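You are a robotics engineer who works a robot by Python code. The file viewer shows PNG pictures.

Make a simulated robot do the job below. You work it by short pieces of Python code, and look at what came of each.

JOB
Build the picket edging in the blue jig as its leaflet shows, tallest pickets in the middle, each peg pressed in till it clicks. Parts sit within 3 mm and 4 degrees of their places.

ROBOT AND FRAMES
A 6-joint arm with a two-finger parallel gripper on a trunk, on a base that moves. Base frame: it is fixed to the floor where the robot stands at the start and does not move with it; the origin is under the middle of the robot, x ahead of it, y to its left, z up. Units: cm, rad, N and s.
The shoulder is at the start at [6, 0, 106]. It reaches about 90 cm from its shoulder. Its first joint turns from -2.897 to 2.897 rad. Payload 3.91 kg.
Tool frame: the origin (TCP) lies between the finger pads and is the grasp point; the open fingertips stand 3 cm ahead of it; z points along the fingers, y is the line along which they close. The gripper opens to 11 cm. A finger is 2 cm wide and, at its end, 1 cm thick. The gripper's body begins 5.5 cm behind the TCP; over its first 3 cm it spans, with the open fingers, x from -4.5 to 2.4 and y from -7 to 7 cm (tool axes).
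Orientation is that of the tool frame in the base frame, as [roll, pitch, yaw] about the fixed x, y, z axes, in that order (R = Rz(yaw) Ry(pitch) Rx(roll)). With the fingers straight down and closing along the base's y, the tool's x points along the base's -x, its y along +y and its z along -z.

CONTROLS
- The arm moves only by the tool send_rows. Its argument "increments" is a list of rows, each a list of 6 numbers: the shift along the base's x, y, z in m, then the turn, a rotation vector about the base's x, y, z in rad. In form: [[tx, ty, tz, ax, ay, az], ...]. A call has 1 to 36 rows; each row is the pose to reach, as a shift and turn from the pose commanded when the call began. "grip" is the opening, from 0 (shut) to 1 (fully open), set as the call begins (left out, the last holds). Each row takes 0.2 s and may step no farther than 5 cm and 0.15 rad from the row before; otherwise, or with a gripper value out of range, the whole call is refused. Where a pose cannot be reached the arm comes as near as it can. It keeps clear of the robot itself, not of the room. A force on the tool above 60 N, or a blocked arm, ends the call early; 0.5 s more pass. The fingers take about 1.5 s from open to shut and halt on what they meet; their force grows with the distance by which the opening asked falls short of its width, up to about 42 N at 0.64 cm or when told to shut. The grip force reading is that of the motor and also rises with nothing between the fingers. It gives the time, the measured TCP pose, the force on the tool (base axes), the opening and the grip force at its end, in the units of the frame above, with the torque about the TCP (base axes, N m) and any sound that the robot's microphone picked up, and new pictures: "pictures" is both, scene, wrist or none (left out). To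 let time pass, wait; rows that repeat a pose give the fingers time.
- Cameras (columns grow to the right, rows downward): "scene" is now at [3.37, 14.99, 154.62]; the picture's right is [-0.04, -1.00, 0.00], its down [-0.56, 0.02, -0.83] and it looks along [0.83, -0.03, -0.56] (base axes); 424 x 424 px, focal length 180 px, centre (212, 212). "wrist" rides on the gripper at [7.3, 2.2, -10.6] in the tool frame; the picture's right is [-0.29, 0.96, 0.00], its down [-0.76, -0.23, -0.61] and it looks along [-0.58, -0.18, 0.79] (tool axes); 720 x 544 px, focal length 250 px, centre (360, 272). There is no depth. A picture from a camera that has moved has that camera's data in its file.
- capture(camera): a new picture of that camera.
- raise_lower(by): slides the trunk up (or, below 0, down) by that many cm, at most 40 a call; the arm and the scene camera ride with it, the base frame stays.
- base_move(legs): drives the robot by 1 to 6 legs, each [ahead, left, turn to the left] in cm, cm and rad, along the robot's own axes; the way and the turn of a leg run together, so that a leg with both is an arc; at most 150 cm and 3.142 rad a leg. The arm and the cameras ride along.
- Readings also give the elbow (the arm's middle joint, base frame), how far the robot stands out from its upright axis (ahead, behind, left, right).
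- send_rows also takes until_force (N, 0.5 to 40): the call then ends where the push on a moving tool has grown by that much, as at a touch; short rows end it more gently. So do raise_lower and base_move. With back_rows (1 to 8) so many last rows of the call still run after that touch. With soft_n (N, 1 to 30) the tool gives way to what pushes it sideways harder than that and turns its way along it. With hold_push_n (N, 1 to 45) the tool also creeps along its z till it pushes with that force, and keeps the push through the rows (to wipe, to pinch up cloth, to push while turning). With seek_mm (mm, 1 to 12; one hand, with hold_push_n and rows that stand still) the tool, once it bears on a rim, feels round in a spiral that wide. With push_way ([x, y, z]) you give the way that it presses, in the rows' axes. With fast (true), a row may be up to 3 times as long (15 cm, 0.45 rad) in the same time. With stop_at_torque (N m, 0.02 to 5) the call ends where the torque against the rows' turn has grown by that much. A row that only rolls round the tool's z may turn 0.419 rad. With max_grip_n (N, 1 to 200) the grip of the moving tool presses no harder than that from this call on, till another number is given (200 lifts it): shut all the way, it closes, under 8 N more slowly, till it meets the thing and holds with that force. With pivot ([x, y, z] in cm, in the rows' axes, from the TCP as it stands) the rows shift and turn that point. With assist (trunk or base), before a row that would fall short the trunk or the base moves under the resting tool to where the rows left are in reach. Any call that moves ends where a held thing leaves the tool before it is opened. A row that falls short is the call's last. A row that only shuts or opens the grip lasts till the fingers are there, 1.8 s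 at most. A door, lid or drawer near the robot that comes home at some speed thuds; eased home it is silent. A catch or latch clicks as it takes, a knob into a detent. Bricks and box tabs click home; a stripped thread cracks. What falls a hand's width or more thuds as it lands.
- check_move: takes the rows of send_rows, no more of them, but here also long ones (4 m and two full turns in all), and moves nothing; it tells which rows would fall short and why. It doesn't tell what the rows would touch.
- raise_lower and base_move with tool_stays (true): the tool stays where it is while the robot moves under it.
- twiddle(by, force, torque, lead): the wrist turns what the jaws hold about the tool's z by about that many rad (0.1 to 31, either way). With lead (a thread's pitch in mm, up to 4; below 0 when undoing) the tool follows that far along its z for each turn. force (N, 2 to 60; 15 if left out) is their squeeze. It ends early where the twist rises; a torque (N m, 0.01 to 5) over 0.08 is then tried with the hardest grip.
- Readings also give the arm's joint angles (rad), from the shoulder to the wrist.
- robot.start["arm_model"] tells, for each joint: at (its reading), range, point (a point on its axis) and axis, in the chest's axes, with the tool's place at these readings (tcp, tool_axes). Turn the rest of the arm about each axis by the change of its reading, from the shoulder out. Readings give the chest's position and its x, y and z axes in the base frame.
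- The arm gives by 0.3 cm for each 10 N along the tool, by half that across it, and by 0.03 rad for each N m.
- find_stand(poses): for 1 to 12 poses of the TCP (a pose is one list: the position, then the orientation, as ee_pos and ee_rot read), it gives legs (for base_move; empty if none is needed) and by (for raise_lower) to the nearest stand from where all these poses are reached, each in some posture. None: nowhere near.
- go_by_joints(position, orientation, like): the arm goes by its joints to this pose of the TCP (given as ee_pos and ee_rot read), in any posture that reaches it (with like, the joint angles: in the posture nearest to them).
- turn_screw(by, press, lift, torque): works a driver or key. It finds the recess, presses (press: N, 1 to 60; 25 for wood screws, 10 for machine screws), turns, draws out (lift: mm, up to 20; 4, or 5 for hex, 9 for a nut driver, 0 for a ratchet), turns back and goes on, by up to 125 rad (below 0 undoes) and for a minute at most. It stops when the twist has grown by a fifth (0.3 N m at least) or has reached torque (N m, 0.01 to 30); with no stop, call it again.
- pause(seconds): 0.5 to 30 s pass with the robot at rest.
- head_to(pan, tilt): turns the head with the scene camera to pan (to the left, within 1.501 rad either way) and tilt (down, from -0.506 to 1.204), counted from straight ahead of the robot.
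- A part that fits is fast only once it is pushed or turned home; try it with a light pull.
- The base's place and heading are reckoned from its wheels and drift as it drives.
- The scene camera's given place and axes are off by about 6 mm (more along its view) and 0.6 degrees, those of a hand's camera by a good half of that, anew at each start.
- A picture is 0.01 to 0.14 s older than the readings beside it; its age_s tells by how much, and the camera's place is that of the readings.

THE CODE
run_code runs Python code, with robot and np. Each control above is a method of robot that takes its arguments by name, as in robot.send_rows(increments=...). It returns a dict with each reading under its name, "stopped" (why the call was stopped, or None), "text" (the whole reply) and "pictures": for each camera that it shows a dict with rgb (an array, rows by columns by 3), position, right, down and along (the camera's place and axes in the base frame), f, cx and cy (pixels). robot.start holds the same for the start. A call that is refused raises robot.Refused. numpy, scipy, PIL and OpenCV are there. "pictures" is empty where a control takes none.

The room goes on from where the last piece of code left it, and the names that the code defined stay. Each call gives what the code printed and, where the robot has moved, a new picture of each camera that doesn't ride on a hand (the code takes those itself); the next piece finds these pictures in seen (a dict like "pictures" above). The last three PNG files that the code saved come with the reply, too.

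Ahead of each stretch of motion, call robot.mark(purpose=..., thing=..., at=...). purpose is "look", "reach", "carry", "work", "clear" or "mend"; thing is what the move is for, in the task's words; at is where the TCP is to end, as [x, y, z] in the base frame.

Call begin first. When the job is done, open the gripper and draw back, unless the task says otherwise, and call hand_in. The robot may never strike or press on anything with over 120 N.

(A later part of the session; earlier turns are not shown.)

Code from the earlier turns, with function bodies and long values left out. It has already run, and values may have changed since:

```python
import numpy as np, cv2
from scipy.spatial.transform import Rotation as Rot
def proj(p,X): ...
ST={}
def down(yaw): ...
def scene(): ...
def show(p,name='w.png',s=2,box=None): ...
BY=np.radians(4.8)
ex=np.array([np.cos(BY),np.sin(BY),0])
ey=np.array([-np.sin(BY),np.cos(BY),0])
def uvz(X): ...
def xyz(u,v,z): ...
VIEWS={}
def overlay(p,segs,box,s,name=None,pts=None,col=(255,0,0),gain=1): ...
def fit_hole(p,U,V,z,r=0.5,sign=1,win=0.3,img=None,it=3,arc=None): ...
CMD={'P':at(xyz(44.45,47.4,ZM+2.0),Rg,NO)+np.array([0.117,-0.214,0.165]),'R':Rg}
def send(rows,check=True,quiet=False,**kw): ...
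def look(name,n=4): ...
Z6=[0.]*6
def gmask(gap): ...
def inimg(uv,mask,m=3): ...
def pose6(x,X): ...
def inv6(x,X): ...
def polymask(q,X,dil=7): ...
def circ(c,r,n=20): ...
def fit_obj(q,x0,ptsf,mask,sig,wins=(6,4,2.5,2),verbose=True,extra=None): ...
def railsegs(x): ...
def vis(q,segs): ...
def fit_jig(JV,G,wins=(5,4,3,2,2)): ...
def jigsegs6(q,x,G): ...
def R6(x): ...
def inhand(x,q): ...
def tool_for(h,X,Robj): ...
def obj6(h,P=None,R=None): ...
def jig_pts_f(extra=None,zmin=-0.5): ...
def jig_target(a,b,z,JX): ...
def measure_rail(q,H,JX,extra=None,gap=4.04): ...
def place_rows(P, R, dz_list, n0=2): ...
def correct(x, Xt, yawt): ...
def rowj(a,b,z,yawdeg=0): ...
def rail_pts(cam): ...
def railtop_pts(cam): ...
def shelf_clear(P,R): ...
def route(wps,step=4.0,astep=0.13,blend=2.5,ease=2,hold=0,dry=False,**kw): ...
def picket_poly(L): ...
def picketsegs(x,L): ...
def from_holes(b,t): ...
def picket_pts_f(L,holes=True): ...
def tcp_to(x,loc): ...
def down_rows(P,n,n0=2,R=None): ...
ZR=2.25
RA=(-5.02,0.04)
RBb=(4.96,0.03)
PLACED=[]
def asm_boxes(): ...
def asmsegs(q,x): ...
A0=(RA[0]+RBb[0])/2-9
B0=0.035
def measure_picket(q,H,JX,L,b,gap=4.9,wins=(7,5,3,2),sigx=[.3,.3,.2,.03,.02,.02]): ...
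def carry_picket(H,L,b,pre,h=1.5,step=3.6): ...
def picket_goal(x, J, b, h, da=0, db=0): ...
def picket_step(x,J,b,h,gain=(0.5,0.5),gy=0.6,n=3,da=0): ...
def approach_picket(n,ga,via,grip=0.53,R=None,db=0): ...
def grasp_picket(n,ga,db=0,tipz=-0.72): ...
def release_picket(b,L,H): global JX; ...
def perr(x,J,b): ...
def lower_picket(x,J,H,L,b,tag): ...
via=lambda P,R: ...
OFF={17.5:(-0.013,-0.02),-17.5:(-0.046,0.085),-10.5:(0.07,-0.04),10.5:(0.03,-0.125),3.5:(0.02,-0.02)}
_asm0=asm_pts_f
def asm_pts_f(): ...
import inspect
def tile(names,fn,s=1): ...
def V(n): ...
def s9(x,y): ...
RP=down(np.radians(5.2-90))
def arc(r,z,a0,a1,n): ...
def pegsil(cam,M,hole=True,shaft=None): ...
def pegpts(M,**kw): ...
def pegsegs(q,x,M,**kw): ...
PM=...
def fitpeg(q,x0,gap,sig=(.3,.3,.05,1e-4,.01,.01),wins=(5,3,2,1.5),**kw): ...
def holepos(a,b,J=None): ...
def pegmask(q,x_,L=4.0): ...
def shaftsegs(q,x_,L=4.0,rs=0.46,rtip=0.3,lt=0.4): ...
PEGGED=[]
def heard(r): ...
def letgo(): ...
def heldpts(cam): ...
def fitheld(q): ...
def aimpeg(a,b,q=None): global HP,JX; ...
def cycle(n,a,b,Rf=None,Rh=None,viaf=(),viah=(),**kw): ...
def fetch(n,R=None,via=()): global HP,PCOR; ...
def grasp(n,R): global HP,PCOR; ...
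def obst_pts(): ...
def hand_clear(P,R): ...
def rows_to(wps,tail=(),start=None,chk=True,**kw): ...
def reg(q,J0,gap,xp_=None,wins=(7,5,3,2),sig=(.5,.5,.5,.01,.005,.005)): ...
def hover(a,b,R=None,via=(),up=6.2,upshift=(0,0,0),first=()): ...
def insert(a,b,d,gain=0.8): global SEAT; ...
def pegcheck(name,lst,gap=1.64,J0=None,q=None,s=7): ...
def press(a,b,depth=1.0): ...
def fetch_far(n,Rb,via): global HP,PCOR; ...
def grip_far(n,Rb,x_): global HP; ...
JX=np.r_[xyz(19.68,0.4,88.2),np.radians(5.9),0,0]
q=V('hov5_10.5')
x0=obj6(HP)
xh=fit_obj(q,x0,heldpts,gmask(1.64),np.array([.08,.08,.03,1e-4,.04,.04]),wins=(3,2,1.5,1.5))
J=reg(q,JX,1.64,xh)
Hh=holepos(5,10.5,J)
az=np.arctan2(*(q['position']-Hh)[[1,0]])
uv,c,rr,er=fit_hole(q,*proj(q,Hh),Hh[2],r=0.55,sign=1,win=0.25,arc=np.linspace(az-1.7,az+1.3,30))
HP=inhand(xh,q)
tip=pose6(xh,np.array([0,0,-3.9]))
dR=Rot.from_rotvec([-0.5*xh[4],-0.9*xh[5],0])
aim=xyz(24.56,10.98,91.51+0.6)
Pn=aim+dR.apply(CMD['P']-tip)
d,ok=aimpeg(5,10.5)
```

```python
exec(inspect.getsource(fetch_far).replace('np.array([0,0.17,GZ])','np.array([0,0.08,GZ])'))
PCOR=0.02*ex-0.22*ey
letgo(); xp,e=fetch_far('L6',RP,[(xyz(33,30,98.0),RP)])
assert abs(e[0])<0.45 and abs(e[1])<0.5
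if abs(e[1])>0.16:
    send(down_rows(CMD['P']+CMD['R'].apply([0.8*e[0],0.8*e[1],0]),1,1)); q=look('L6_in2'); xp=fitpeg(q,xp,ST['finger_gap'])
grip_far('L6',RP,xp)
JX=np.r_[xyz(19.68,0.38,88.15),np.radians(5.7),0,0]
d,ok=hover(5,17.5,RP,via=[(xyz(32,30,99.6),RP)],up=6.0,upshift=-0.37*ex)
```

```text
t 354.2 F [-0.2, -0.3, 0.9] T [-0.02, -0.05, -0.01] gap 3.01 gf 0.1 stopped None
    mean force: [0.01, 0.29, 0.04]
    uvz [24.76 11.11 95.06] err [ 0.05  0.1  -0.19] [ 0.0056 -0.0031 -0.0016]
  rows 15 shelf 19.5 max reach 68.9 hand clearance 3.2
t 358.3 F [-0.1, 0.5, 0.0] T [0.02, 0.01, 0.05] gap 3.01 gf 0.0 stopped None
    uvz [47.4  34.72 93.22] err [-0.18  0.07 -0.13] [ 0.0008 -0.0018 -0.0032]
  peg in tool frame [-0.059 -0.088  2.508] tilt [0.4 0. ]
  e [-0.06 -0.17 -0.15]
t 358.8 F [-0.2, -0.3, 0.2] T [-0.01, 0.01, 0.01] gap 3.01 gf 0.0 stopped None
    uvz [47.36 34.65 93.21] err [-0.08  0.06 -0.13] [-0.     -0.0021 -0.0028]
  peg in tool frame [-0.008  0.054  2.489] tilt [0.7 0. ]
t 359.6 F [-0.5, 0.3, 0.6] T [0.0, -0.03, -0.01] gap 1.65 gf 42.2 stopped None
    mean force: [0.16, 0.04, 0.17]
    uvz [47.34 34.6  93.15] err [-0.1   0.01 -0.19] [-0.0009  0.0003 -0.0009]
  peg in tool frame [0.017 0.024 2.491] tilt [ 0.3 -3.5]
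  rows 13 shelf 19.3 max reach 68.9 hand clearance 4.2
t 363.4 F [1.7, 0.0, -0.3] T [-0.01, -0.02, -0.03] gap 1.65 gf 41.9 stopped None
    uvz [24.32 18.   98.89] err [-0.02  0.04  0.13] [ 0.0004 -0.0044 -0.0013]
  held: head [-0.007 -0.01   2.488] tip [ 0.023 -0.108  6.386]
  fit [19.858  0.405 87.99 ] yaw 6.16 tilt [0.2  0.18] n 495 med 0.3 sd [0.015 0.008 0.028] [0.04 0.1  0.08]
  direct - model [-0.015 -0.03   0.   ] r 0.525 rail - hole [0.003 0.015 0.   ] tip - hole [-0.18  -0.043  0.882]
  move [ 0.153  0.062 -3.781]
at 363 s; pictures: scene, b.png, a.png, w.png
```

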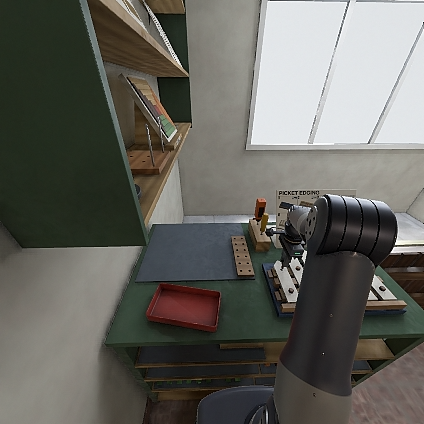

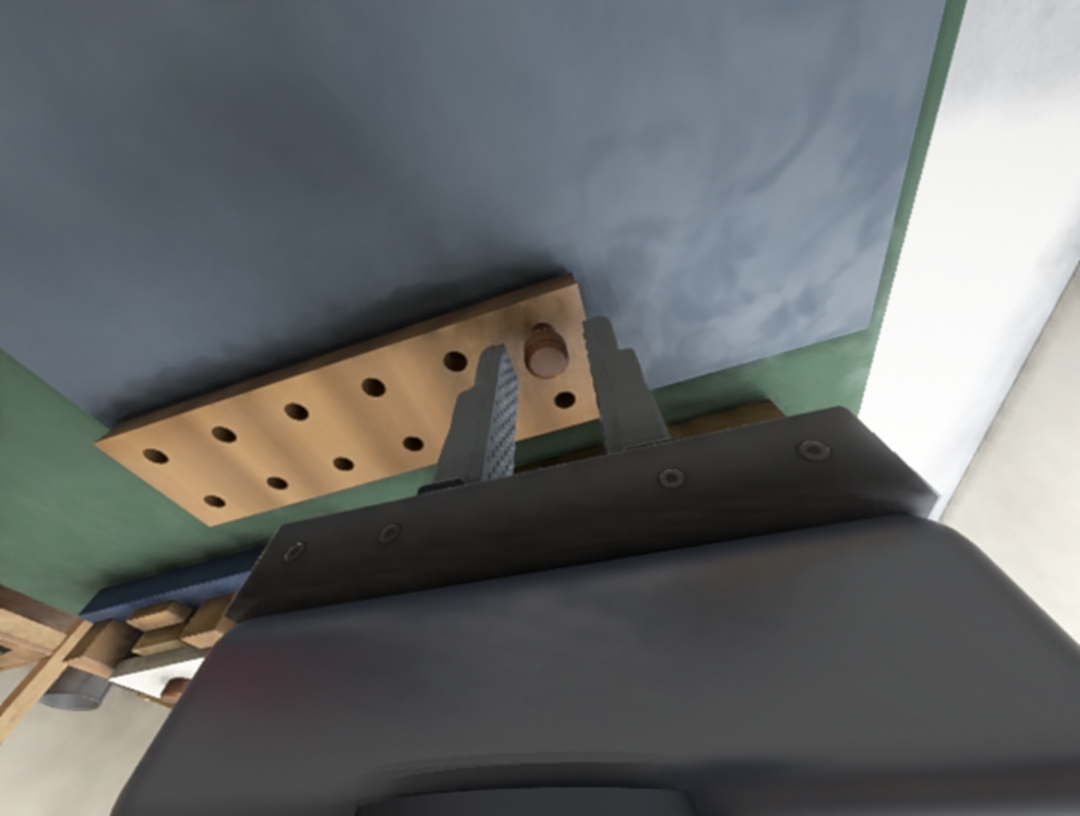

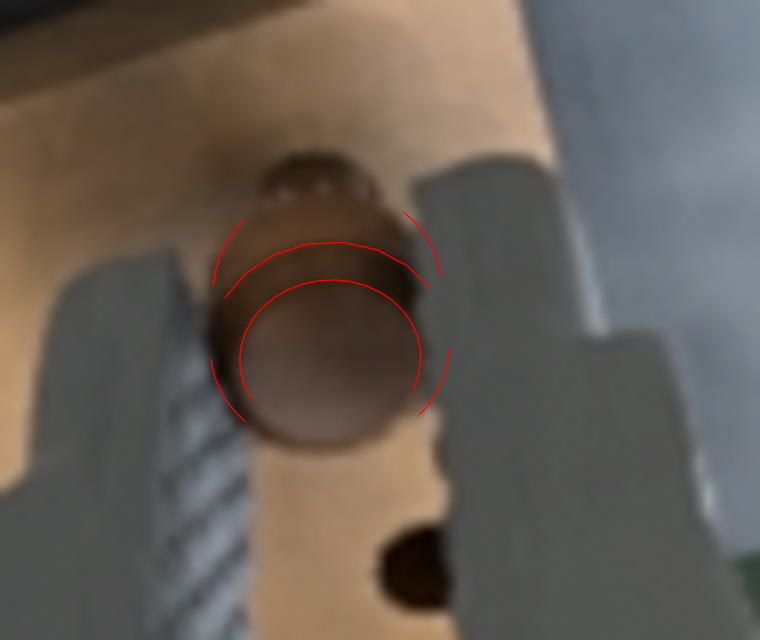

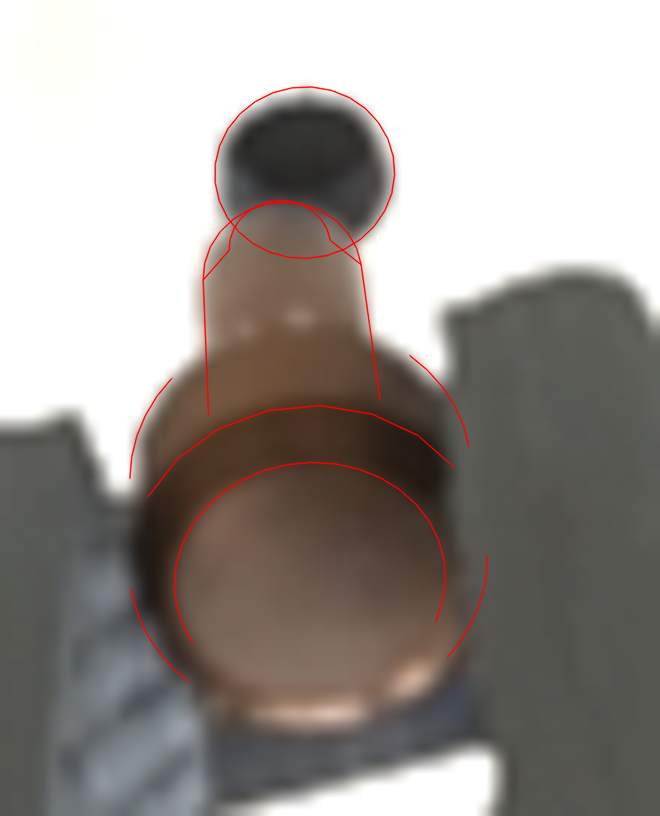

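```python
d2=d+[0,-0.04,0.08]
print(insert(5,17.5,d2,gain=0.75))
show(VIEWS[list(VIEWS)[-1]],'w.png',2)
```

```text
t 365.3 F [0.6, 0.0, 0.8] T [-0.02, -0.08, 0.01] gap 1.65 gf 41.6 stopped None
    uvz [24.42 18.07 96.19] err [-0.04  0.11  0.03] [ 0.     -0.0044 -0.0008]
t 366.8 F [-1.9, -0.6, 20.2] T [0.06, 0.13, -0.02] gap 1.67 gf 41.4 stopped None
    heard: snap
    uvz [24.35 18.05 94.84] err [-0.11  0.08  0.78] [-0.0017 -0.0049 -0.0018]
  heard ['heard: snap'] above seat -0.22
t 367.4 F [1.5, -2.6, -4.7] T [-0.13, -0.07, -0.01] gap 1.65 gf 42.3 stopped None
    uvz [24.29 18.08 94.8 ] err [-0.17  0.11 -0.37] [-0.0003 -0.0035 -0.0013]
  pull [1.5, -2.6, -4.7] []
  fit [19.889  0.307 88.391] yaw 6.23 tilt [0.07 0.09] n 392 med 0.29 sd [0.017 0.009 0.045] [0.04 0.13 0.1 ]
  head top - picket top [0.032 0.017 0.823]
True
at 367 s; pictures: scene, w.png
```

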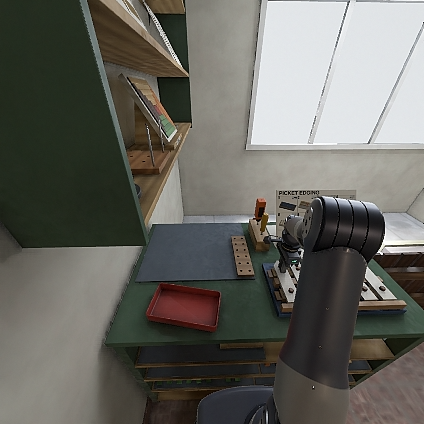

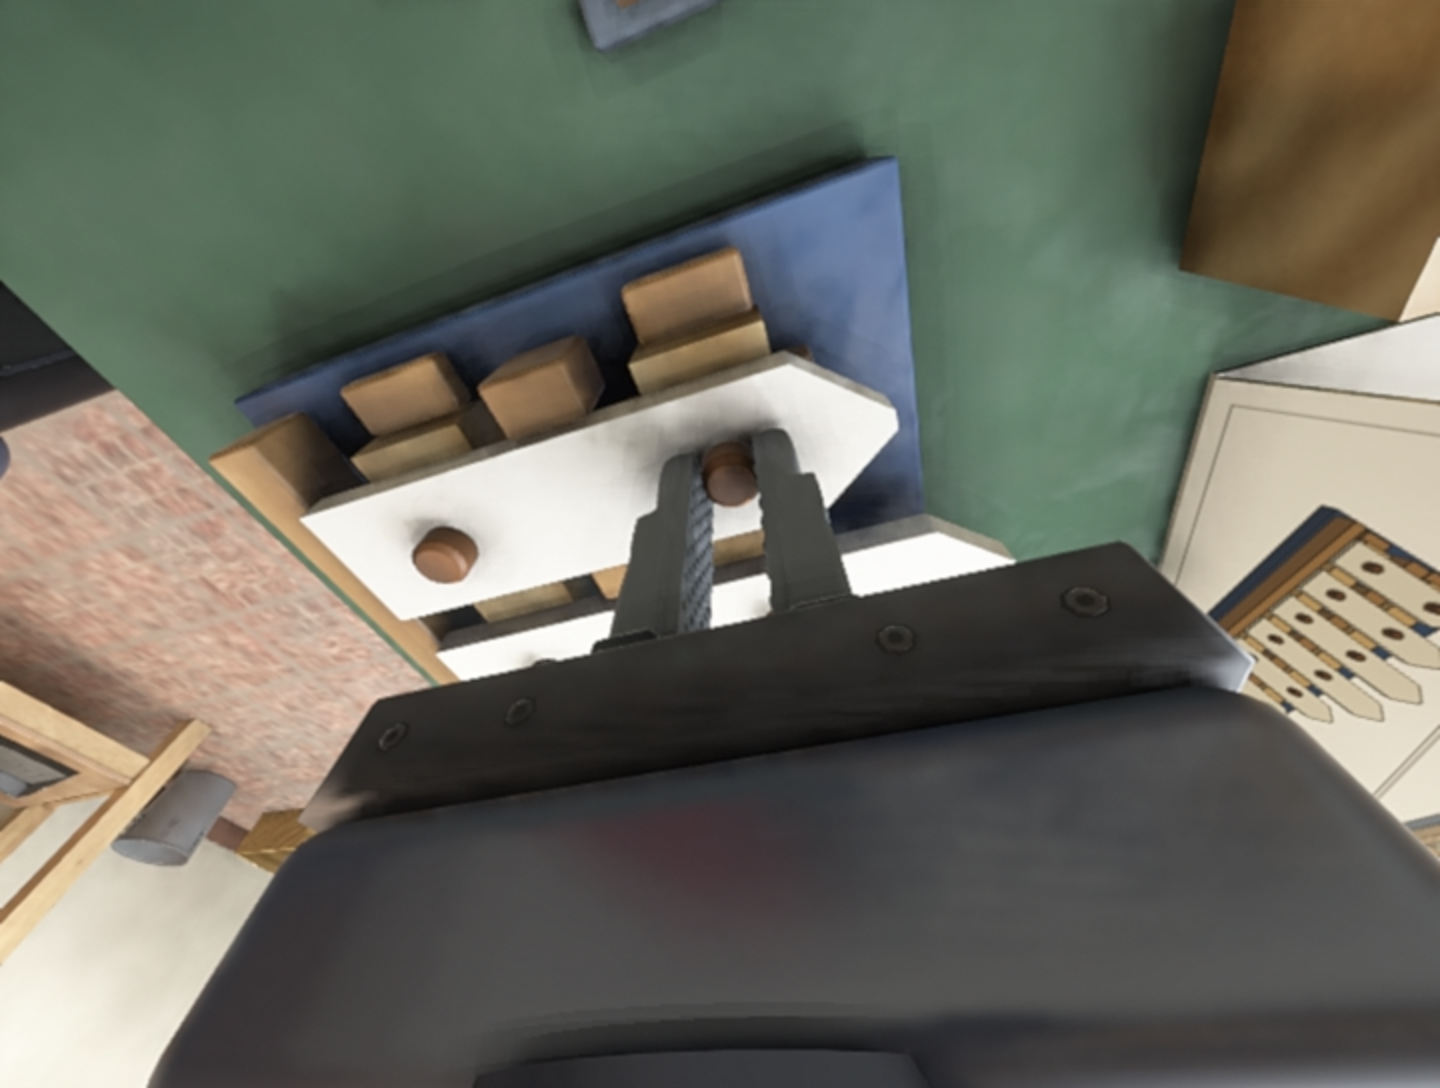

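```python
Pe=xyz(18,2,112); Re=down(np.radians(-8))
robot.mark(purpose='clear',thing='picket edging',at=list(Pe))
r=send([Z6],grip=0.3)
top=CMD['P']+[0,0,5]
r=send(rows_to([(top,None),(Pe,Re)],step=4.0,astep=0.13,blend=2.5,ease=2),grip=1.0,check=True); print(heard(r))
q=look('final',n=6); show(q,'w.png',3,(80,20,620,330))
ps=[scene() for _ in range(4)]; SF=dict(ps[0]); SF['rgb']=np.mean([p['rgb'].astype(float) for p in ps],0).round().astype('u1'); show(SF,'a.png',4,(110,170,424,370))
```

```text
t 368.4 F [0.0, -0.2, 0.7] T [0.0, -0.03, -0.03] gap 3.31 gf 0.0 stopped None
    mean force: [0.25, -0.44, -0.22]
    uvz [24.26 18.1  94.86] err [-0.2   0.13 -0.31] [-0.0012 -0.0035 -0.0011]
  rows 14 shelf 24.9 max reach 57.7 hand clearance 10.2
t 371.6 F [0.1, 0.1, -0.3] T [0.02, 0.02, -0.02] gap 11.0 gf 0.2 stopped None
    uvz [ 18.01   2.16 112.01] err [0.   0.16 0.01] [ 0.0034  0.0038 -0.0007]
[]
at 372 s; pictures: scene, w.png, a.png
```

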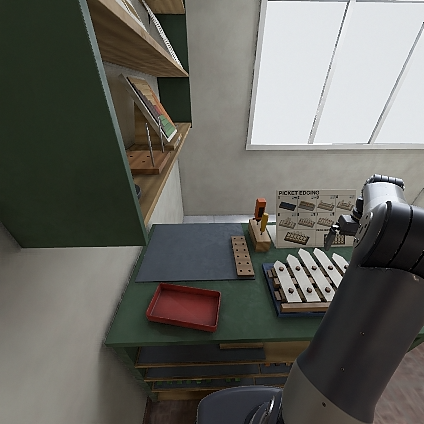

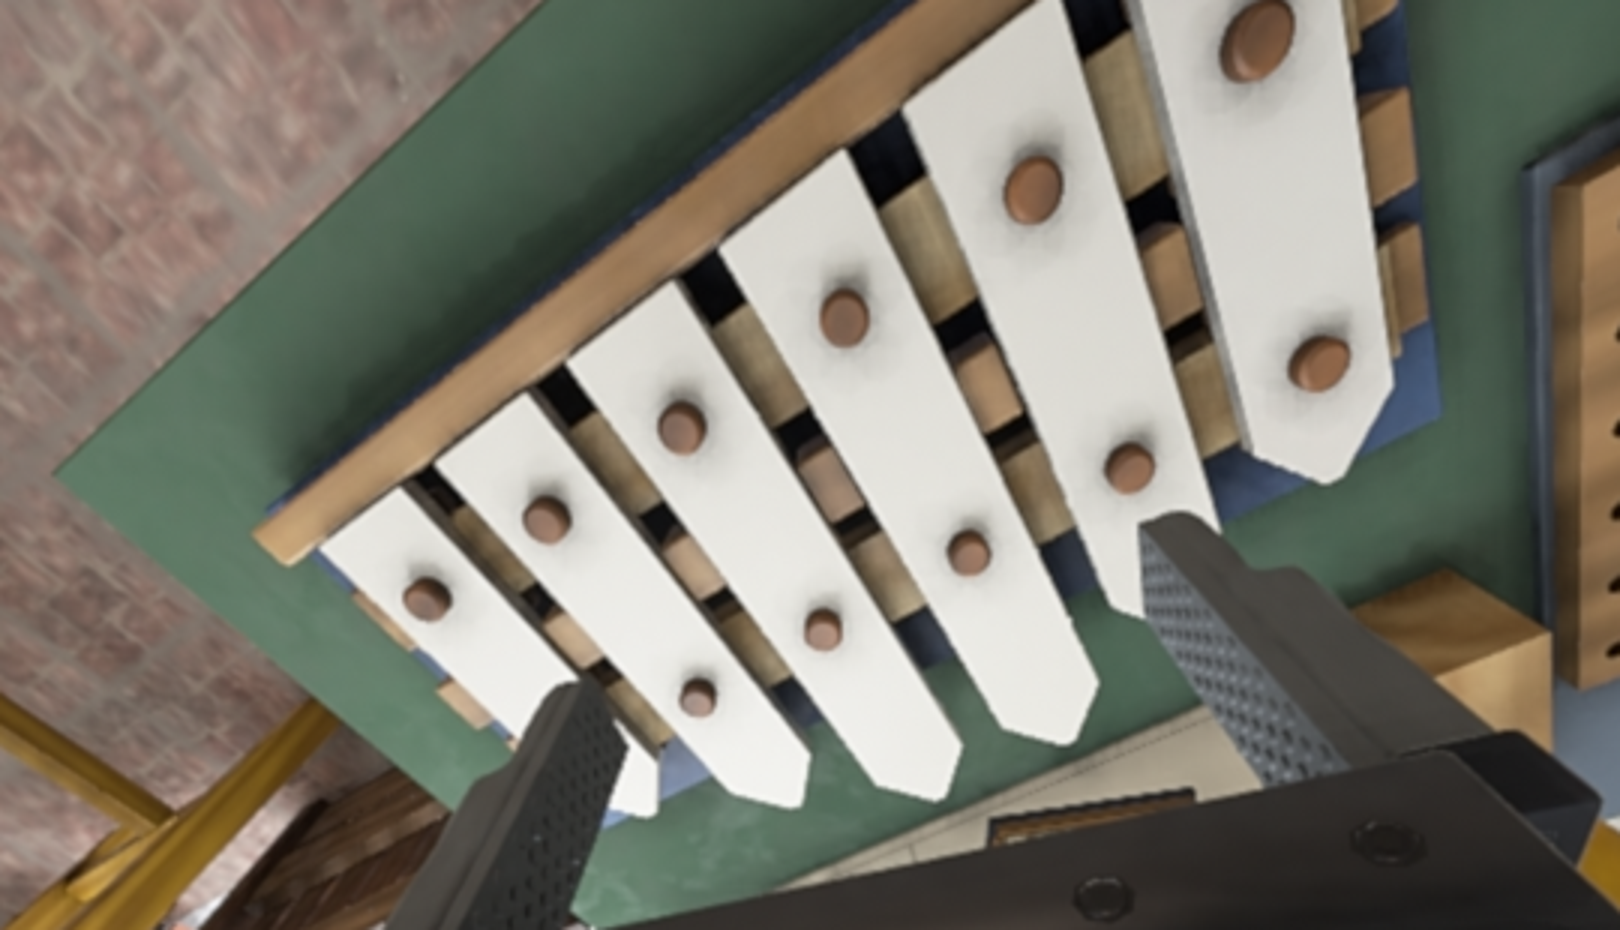

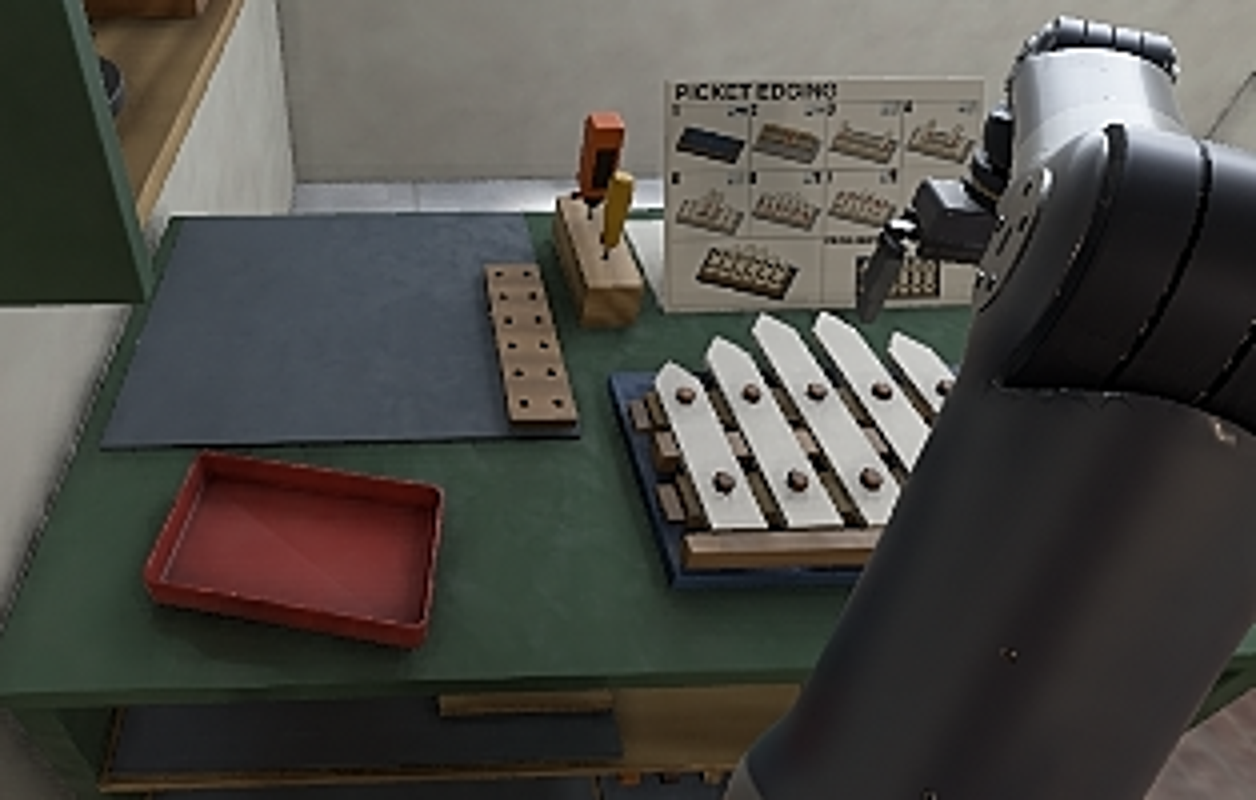

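```python
q=V('final'); J0=np.r_[xyz(19.7,0.5,88.12),np.radians(5.65),0,0]
m_=gmask(11.0)
for (a,b) in PEGGED: m_=m_|pegmask(q,np.r_[holepos(a,b,J0)+[0,0,1.05],0,0,0],L=1.4)
Jall=fit_obj(q,J0,asm_pts_f(),m_,np.array([.5,.5,.5,.01,.005,.005]),wins=(6,4,3,2))
f0=_asm0()
def part(sel):
    def f(cam):
        X,Tn,_=f0(cam); isr=(np.minimum(np.abs(X[:,0]-RA[0]),np.abs(X[:,0]-RBb[0]))<2.01)&(np.abs(X[:,1])<21.06)
        k=sel(X,isr); return X[k],Tn[k],np.zeros(k.sum())
    return f
Jj=fit_obj(q,Jall,part(lambda X,isr:~isr),m_,np.array([.3,.3,.1,.01,.002,.002]),wins=(3,2,1.5))
for nm,sg in(('near rail',-1),('far rail',1)):
    xr=fit_obj(q,Jj,part(lambda X,isr:isr&(X[:,0]*sg>0)),m_,np.array([.3,.3,.02,.01,1e-4,1e-4]),wins=(3,2,1.5),verbose=False)
    ra=RA if sg<0 else RBb; print(nm,'offset a,b',(inv6(Jj,pose6(xr,np.array([ra[0],ra[1],0])))-[5*sg,0,0])[:2].round(2),'yaw',np.degrees(xr[3]-Jj[3]).round(2))
for b,L in sorted(PLACED):
    x0=np.r_[pose6(Jj,np.array([A0,B0+b,ZR+1.2])),Jj[3:]]
    xk=fit_obj(q,x0,picket_pts_f(L,holes=False),m_,np.array([.3,.3,.05,.02,.003,.003]),wins=(3,2,1.5),verbose=False)
    print('picket',b,L,'offset',(inv6(Jj,pose6(xk,np.array([9,0,0])))-[0,b,ZR+1.2]).round(2),'yaw',np.degrees(xk[3]-Jj[3]).round(2))
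segs=[]
for a,b in sorted(PEGGED):
    x0=np.r_[pose6(Jj,np.array([a,b,ZR+1.2+1.1])),0,Jj[4:]]; segs+=pegsegs(q,x0,PM,hole=False)
    uvp=proj(q,x0[:3]).round().astype(int)
    if gmask(11.0)[uvp[1],uvp[0]]: print('peg',a,b,'hidden by a finger'); continue
    xk=fit_obj(q,x0,pegpts(PM,hole=False),gmask(11.0),np.array([.2,.2,.05,1e-4,.005,.005]),wins=(2.5,2,1.5),verbose=False)
    print('peg',a,b,(inv6(Jj,xk[:3])-[a,b,ZR+2.3]).round(2))
overlay(q,segs,(130,0,600,320),3,'w.png')
print(len(PEGGED),ST['finger_gap'])
```

```text
fit [19.819  0.221 88.178] yaw 5.85 tilt [-0.34  0.03] n 1412 med 0.35 sd [0.005 0.004 0.007] [0.02 0.04 0.07]
  fit [19.804  0.175 88.276] yaw 5.72 tilt [-0.22  0.05] n 241 med 0.22 sd [0.006 0.019 0.017] [0.03 0.08 0.1 ]
near rail offset a,b [-0.04 -0.11] yaw -0.07
far rail offset a,b [-0.06  0.01] yaw 0.08
picket -17.5 19 offset [-0.    0.09 -0.02] yaw -0.45
picket -10.5 22.5 offset [ 0.05  0.12 -0.01] yaw 0.46
picket -3.5 26 offset [ 0.02  0.05 -0.01] yaw 0.22
picket 3.5 26 offset [-0.    0.06  0.03] yaw 1.1
picket 10.5 22.5 offset [-0.02  0.07 -0.06] yaw 0.6
picket 17.5 19 offset [-0.03  0.02 -0.04] yaw 0.49
peg -5 -17.5 [-0.05  0.17 -0.02]
peg -5 -10.5 [-0.01  0.09 -0.01]
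peg -5 -3.5 [-0.03 -0.03 -0.01]
peg -5 3.5 [-0.04  0.06 -0.01]
peg -5 10.5 [-0.03  0.03 -0.  ]
peg -5 17.5 [ 0.03 -0.04 -0.01]
peg 5 -17.5 hidden by a finger
peg 5 -10.5 [-0.02  0.17 -0.01]
peg 5 -3.5 [-0.06  0.12 -0.01]
peg 5 3.5 [-0.02  0.21 -0.01]
peg 5 10.5 [ 0.03  0.03 -0.01]
peg 5 17.5 [-0.07  0.07 -0.01]
12 11.0
at 372 s; pictures: w.png
```

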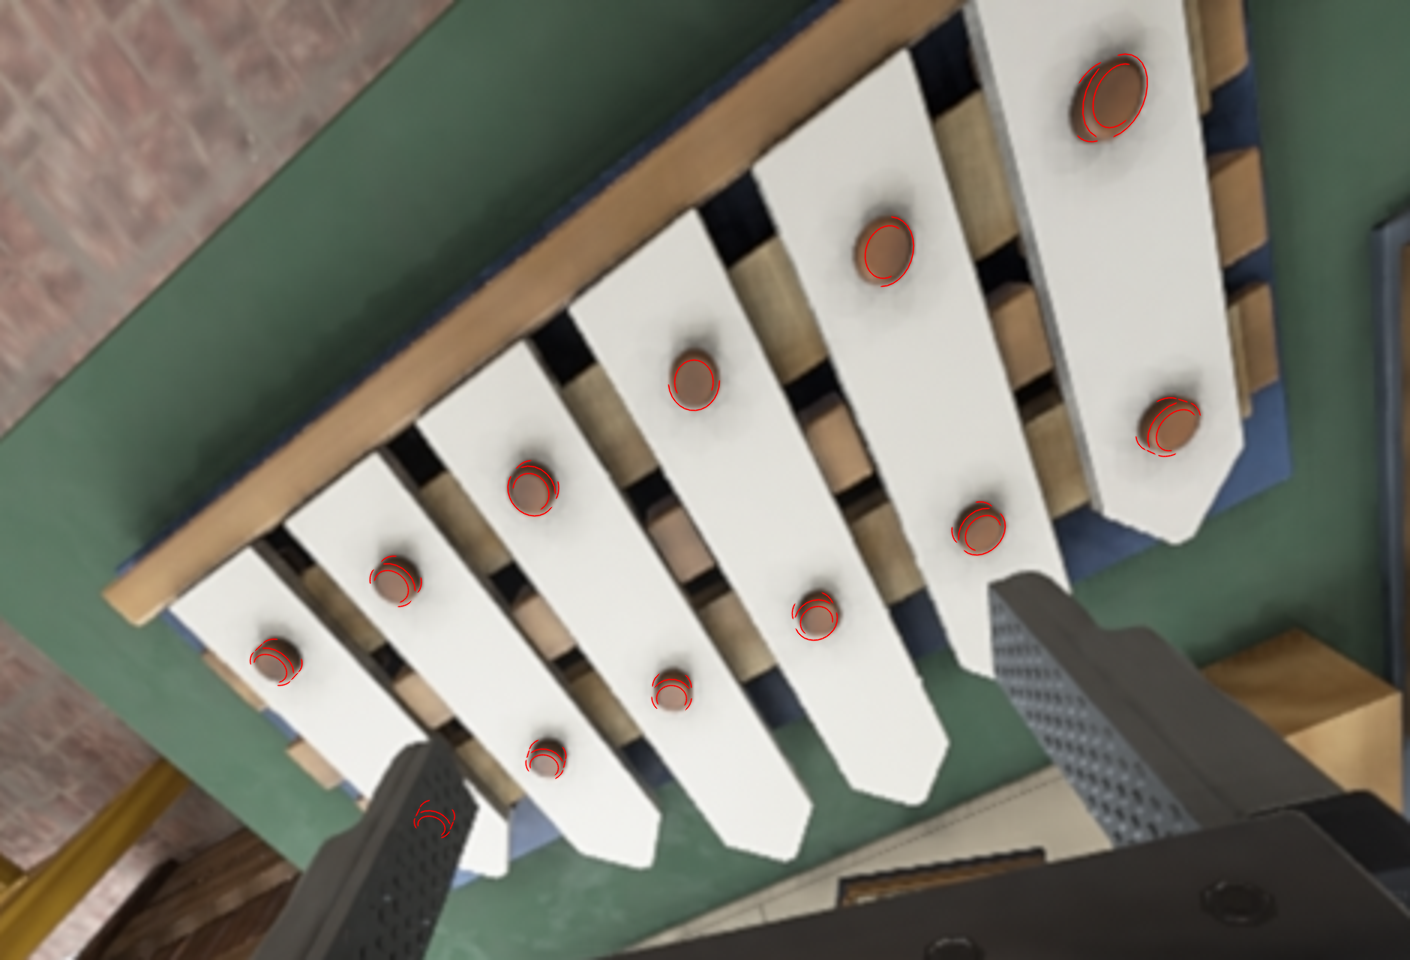

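Request:
hand_in()

```text
Handed in.
```

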